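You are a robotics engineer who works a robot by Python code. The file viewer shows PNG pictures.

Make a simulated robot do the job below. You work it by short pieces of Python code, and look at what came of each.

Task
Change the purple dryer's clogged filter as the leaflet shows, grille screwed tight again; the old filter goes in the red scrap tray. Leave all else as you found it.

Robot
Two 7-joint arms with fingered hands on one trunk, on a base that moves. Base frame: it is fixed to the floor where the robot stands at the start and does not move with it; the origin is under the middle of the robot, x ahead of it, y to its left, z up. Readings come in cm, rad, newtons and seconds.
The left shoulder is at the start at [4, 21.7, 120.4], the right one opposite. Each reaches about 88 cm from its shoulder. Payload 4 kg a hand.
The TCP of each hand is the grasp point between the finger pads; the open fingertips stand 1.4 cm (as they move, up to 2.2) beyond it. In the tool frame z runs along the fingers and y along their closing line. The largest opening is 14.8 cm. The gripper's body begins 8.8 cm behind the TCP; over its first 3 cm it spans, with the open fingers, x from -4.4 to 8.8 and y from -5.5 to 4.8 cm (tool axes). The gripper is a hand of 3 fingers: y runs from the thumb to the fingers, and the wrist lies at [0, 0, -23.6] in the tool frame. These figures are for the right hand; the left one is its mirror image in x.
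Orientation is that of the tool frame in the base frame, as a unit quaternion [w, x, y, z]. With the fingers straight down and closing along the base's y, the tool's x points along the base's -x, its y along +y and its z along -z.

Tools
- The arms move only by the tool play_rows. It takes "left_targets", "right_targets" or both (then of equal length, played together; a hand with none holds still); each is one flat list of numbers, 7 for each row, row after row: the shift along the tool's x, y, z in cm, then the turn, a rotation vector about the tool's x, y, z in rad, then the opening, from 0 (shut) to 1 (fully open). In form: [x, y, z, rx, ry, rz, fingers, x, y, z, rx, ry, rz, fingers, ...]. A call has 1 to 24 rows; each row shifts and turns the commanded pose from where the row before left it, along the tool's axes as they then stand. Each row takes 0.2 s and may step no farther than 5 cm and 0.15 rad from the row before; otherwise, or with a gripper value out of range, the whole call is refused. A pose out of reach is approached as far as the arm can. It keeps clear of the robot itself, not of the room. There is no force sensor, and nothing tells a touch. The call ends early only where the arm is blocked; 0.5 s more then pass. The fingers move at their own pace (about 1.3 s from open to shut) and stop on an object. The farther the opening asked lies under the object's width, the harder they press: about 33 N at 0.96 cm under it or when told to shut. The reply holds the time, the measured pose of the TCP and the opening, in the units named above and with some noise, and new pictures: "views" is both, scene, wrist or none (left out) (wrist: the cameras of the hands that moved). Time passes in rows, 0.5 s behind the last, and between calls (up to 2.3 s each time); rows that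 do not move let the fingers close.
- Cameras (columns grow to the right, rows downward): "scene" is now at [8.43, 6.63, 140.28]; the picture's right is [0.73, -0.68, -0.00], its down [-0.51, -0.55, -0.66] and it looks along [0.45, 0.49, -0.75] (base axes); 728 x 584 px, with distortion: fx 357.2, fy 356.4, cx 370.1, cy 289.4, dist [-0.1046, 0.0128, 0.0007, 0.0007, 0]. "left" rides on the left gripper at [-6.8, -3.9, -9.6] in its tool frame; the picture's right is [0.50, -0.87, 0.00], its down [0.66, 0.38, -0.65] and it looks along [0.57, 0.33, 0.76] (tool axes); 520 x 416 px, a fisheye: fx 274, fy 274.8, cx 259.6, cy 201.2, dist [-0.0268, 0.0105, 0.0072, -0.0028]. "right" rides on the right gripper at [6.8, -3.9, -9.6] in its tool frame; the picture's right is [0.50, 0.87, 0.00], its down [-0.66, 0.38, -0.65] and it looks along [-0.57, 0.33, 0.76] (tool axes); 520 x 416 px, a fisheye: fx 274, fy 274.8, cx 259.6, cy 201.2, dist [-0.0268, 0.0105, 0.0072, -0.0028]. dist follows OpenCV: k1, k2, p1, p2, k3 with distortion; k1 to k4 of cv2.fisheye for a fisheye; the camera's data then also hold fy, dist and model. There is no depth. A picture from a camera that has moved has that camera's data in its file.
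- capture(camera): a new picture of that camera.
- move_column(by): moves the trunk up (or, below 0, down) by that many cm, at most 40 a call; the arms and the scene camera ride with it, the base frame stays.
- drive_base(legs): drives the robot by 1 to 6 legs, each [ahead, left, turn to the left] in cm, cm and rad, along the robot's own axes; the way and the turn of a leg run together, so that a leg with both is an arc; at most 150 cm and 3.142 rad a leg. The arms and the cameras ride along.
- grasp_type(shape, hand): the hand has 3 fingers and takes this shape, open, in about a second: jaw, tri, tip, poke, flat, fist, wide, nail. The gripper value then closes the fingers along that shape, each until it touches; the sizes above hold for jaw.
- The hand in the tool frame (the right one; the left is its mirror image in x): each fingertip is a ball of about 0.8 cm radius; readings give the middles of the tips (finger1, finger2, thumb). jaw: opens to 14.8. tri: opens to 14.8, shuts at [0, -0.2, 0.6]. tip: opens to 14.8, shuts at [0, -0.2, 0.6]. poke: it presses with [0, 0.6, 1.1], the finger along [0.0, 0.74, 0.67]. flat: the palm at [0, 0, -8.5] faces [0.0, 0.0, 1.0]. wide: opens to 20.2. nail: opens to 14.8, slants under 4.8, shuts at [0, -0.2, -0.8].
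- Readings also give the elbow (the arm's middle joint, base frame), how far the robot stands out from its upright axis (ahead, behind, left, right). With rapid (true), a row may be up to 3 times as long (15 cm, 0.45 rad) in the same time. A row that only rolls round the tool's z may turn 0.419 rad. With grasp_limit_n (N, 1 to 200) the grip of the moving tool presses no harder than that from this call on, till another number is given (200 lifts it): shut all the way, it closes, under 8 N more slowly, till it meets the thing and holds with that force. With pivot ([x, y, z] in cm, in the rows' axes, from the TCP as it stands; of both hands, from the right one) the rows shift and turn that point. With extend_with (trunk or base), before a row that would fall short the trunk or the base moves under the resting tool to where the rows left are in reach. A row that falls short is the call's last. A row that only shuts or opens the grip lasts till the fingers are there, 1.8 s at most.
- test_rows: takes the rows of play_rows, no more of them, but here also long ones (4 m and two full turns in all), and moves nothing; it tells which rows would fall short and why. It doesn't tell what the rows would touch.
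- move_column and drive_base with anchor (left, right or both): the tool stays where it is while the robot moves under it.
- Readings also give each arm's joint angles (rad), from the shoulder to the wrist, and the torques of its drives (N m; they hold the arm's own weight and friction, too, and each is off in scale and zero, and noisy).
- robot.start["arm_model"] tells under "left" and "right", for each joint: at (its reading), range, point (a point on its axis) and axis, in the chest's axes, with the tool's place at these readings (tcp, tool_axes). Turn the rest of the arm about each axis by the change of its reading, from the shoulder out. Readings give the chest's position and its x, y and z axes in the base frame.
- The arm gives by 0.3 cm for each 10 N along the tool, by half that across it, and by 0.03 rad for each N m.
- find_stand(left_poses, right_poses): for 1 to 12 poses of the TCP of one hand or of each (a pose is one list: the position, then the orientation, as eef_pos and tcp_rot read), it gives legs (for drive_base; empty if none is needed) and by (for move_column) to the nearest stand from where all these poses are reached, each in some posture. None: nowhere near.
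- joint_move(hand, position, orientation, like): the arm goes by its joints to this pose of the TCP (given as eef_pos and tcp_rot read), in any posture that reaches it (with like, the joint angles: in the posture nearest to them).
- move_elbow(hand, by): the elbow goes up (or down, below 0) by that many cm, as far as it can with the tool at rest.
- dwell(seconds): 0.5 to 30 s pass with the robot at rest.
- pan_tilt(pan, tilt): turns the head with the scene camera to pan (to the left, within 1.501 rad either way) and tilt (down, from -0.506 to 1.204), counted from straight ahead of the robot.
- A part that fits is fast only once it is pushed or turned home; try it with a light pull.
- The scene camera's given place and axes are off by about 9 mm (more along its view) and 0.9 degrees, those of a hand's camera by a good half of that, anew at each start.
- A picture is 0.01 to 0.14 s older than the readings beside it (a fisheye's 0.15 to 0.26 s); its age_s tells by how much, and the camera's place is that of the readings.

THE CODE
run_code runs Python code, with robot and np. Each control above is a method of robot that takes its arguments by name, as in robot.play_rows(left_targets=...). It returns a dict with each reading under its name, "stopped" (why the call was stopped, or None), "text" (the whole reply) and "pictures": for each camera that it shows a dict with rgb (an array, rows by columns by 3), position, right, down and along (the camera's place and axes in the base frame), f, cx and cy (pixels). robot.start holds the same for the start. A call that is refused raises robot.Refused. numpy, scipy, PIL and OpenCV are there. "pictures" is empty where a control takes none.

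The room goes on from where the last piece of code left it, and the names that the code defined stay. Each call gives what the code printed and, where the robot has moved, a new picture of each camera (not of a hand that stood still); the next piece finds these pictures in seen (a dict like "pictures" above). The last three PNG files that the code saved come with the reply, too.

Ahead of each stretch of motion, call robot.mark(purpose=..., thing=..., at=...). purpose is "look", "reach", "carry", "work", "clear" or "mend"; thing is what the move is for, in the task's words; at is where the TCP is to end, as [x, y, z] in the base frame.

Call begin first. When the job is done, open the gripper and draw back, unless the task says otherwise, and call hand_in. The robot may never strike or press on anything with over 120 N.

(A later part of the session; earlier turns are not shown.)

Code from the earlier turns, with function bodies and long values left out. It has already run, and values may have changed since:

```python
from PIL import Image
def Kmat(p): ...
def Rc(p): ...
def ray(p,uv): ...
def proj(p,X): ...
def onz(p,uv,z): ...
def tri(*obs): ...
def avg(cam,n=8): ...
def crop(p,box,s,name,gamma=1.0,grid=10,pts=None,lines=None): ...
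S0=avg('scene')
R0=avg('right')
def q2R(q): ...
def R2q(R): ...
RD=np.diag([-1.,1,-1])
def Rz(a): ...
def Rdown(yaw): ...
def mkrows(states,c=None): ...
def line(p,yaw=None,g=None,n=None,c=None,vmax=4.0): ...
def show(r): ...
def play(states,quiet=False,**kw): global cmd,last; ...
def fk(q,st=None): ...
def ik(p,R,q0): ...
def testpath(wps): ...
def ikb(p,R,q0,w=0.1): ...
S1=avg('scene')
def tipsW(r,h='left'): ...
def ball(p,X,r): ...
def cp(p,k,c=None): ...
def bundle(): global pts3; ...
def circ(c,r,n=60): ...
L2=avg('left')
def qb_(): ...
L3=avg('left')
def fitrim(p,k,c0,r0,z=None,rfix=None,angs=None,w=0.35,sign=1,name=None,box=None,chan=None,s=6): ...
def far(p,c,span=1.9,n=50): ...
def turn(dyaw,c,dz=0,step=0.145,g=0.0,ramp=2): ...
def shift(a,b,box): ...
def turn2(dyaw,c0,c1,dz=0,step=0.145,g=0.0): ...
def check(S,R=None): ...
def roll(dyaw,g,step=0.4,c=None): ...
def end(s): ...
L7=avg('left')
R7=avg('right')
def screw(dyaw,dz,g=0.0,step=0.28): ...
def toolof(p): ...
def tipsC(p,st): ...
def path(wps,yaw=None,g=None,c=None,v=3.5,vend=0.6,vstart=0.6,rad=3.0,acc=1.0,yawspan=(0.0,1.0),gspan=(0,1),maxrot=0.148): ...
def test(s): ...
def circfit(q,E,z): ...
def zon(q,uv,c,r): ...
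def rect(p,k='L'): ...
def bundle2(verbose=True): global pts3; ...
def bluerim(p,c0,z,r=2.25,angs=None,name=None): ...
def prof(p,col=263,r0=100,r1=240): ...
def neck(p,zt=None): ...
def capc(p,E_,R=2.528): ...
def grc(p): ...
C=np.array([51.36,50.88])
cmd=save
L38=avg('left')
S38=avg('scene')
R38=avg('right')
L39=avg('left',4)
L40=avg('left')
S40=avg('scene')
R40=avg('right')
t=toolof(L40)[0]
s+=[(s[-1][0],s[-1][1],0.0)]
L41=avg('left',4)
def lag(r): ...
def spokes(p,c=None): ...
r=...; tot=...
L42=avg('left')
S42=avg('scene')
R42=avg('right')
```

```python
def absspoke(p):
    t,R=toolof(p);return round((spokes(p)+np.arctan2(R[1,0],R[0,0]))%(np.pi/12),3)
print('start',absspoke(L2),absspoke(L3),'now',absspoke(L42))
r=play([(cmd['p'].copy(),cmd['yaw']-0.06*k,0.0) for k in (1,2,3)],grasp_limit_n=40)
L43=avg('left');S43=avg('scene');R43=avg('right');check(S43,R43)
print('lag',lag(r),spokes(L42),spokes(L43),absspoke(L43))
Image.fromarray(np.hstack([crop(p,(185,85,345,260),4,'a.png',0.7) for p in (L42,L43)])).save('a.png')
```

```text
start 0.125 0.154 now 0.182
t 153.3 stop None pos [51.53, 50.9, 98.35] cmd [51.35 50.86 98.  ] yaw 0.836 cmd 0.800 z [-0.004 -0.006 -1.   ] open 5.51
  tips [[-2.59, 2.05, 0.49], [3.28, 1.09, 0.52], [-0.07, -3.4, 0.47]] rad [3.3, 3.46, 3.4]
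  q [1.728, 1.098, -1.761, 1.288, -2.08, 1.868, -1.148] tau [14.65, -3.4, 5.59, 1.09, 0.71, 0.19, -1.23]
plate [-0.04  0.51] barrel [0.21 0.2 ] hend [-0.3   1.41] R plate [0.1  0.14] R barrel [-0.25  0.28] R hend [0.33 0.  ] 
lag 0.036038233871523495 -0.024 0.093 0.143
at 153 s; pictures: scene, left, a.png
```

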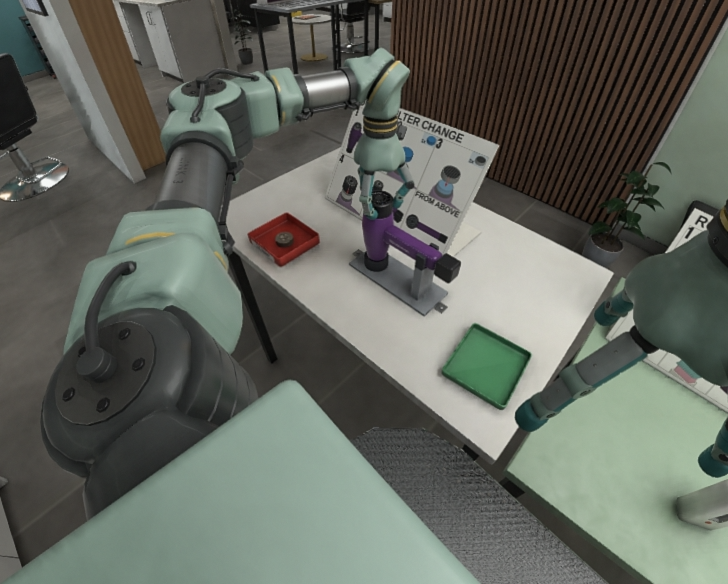

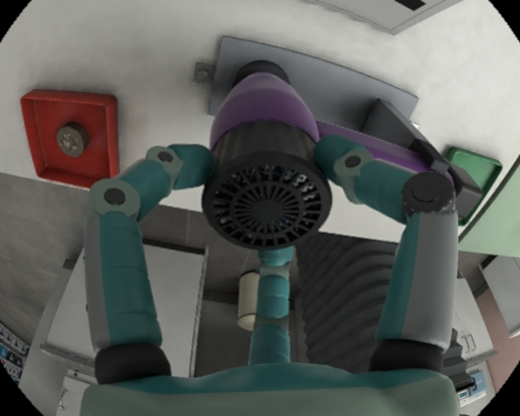

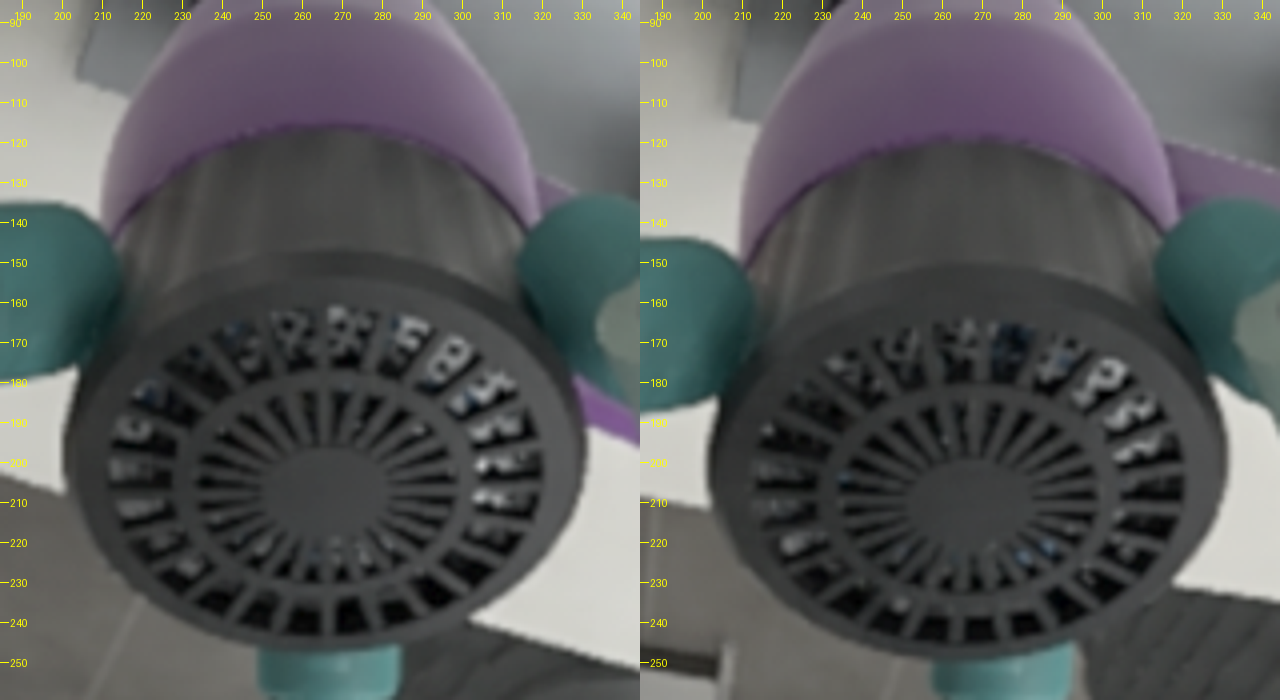

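```python
robot.mark(purpose='clear',thing="dryer's grille",at=[40,50,114])
r=play([(cmd['p'].copy(),cmd['yaw'],0.6)],quiet=True)
L44=avg('left')
s=path([(51.35,50.86,110),(40,50,114)],g=1.0,vend=0.7,acc=0.9,rad=5,gspan=(0.3,1))
r=play(s)
S45=avg('scene');R45=avg('right');L45=avg('left');check(S45,R45);print(absspoke(L44))
Image.fromarray(np.hstack([crop(p,(385,270,425,315),12,'c.png',0.6) for p in (R45,R0)])).save('c.png')
Image.fromarray(np.hstack([crop(p,(340,180,470,320),5,'b.png',0.7) for p in (S45,S1)])).save('b.png')
Image.fromarray(np.hstack([crop(p,(190,80,560,420),2.2,'a.png',0.9,grid=0) for p in (S45,S0)])).save('a.png')
```

```text
t 157.4 stop None pos [40.07, 49.91, 114.34] cmd [ 40.  50. 114.] yaw 0.804 cmd 0.800 z [-0.002 -0.001 -1.   ] open 14.79
  tips [[-7.11, 4.06, 0.57], [7.08, 4.13, 0.6], [0.02, -8.34, 0.6]] rad [8.19, 8.2, 8.34]
  q [2.32, 1.286, -1.941, 1.639, -2.297, 2.457, -1.368] tau [10.6, -9.52, 5.26, -1.0, 0.07, 0.11, -0.07]
plate [0.   0.52] barrel [0.38 0.12] hend [-0.14  1.26] R plate [0.02 0.26] R barrel [-0.23  0.28] R hend [0.21 0.07] 
0.118
at 157 s; pictures: scene, left, c.png, b.png, a.png
```

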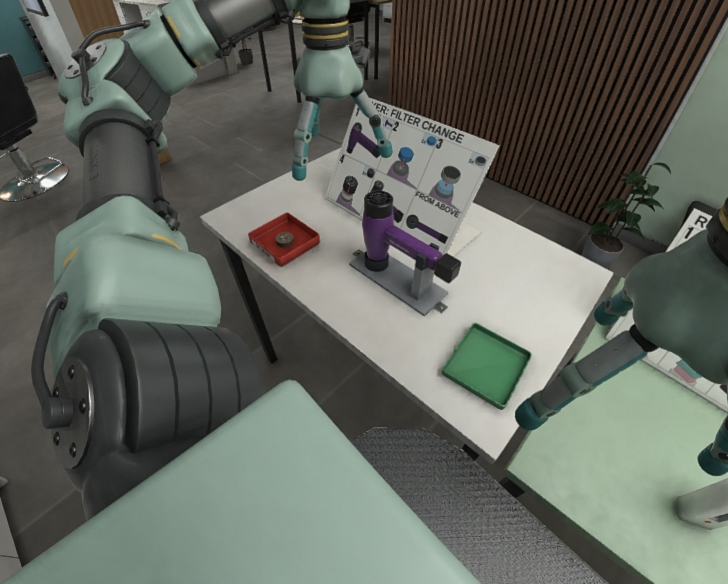

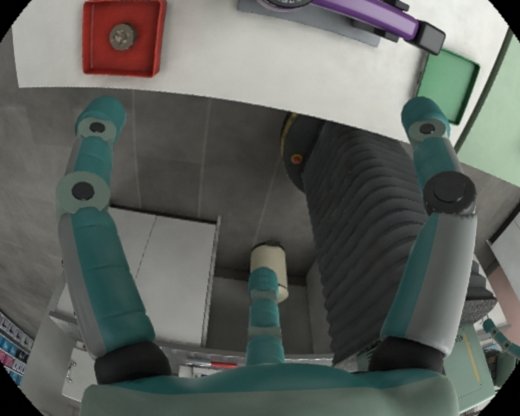

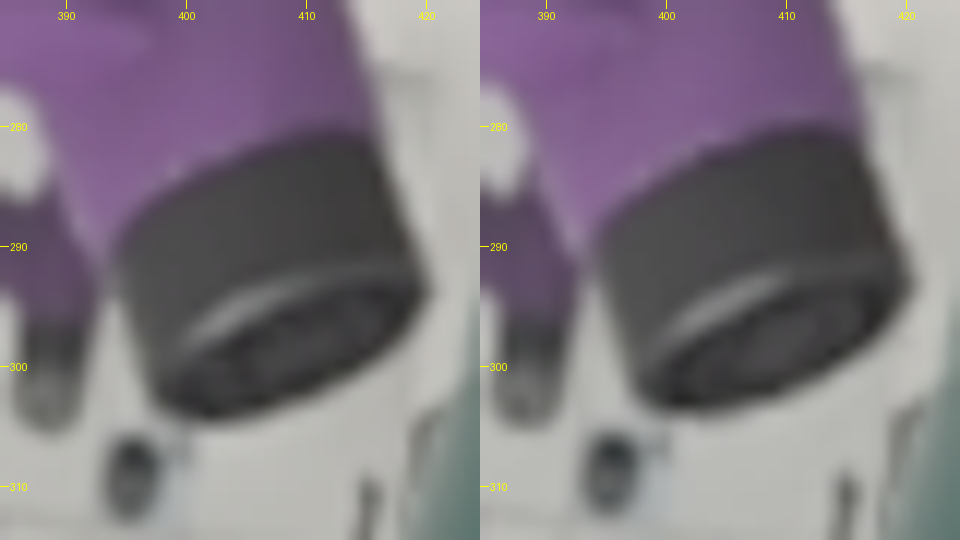

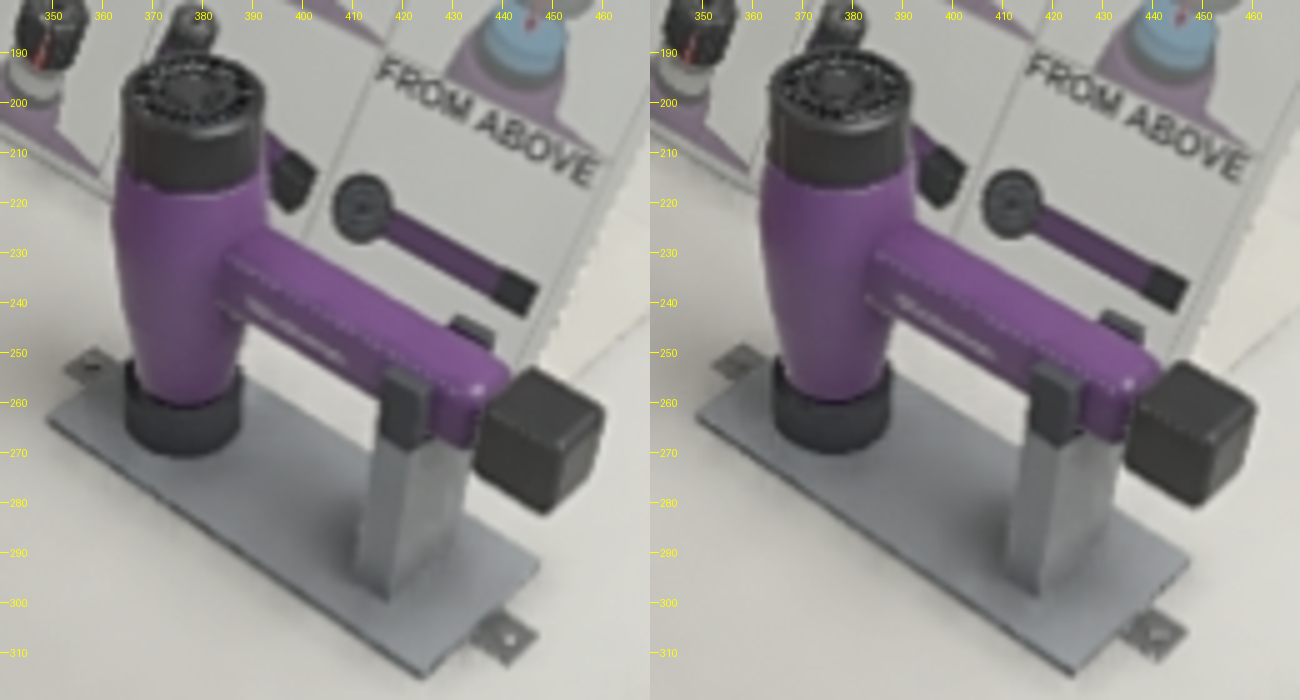

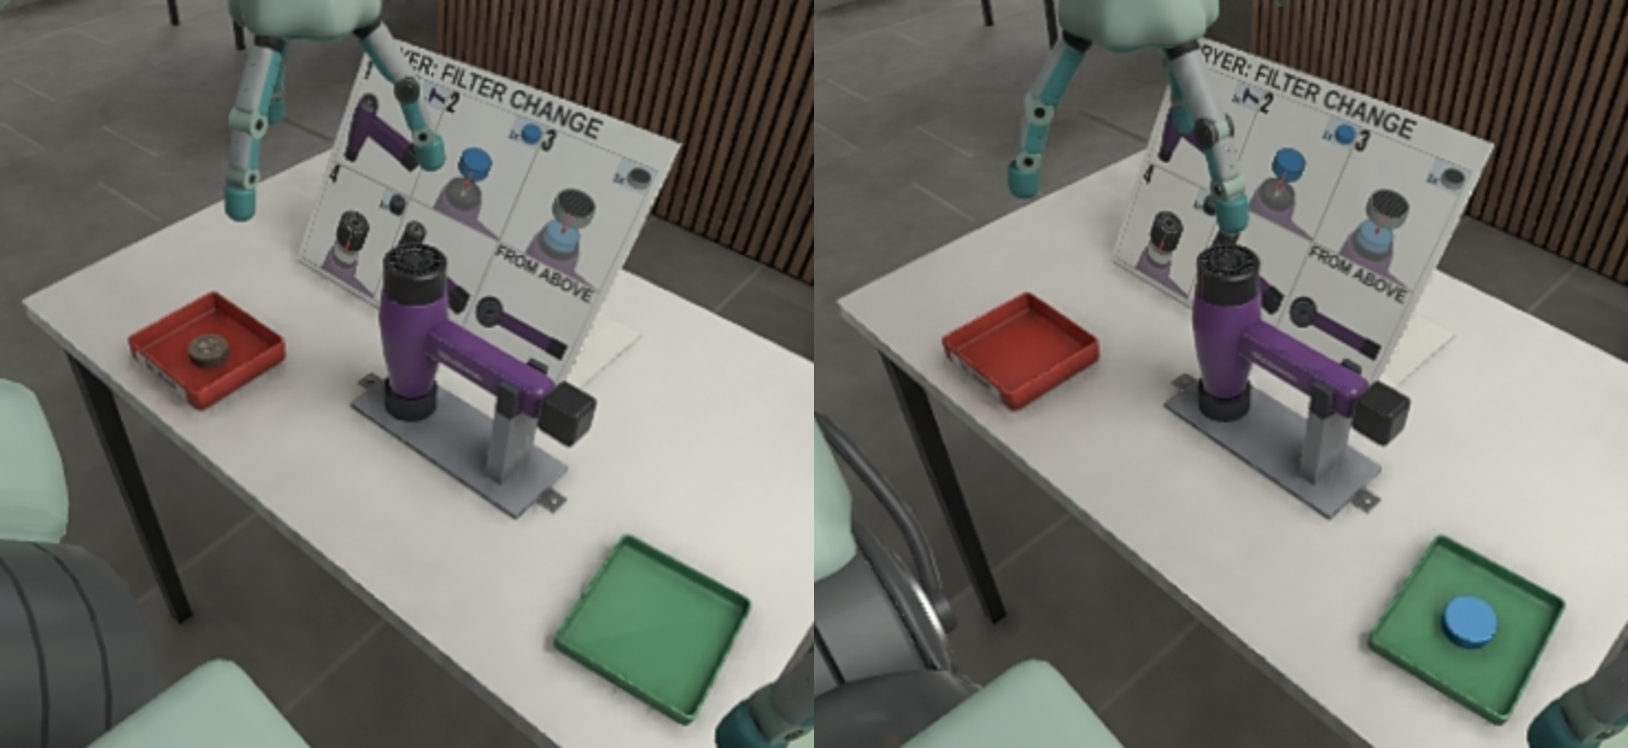

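Request:
hand_in()

```text
Handed in.
```

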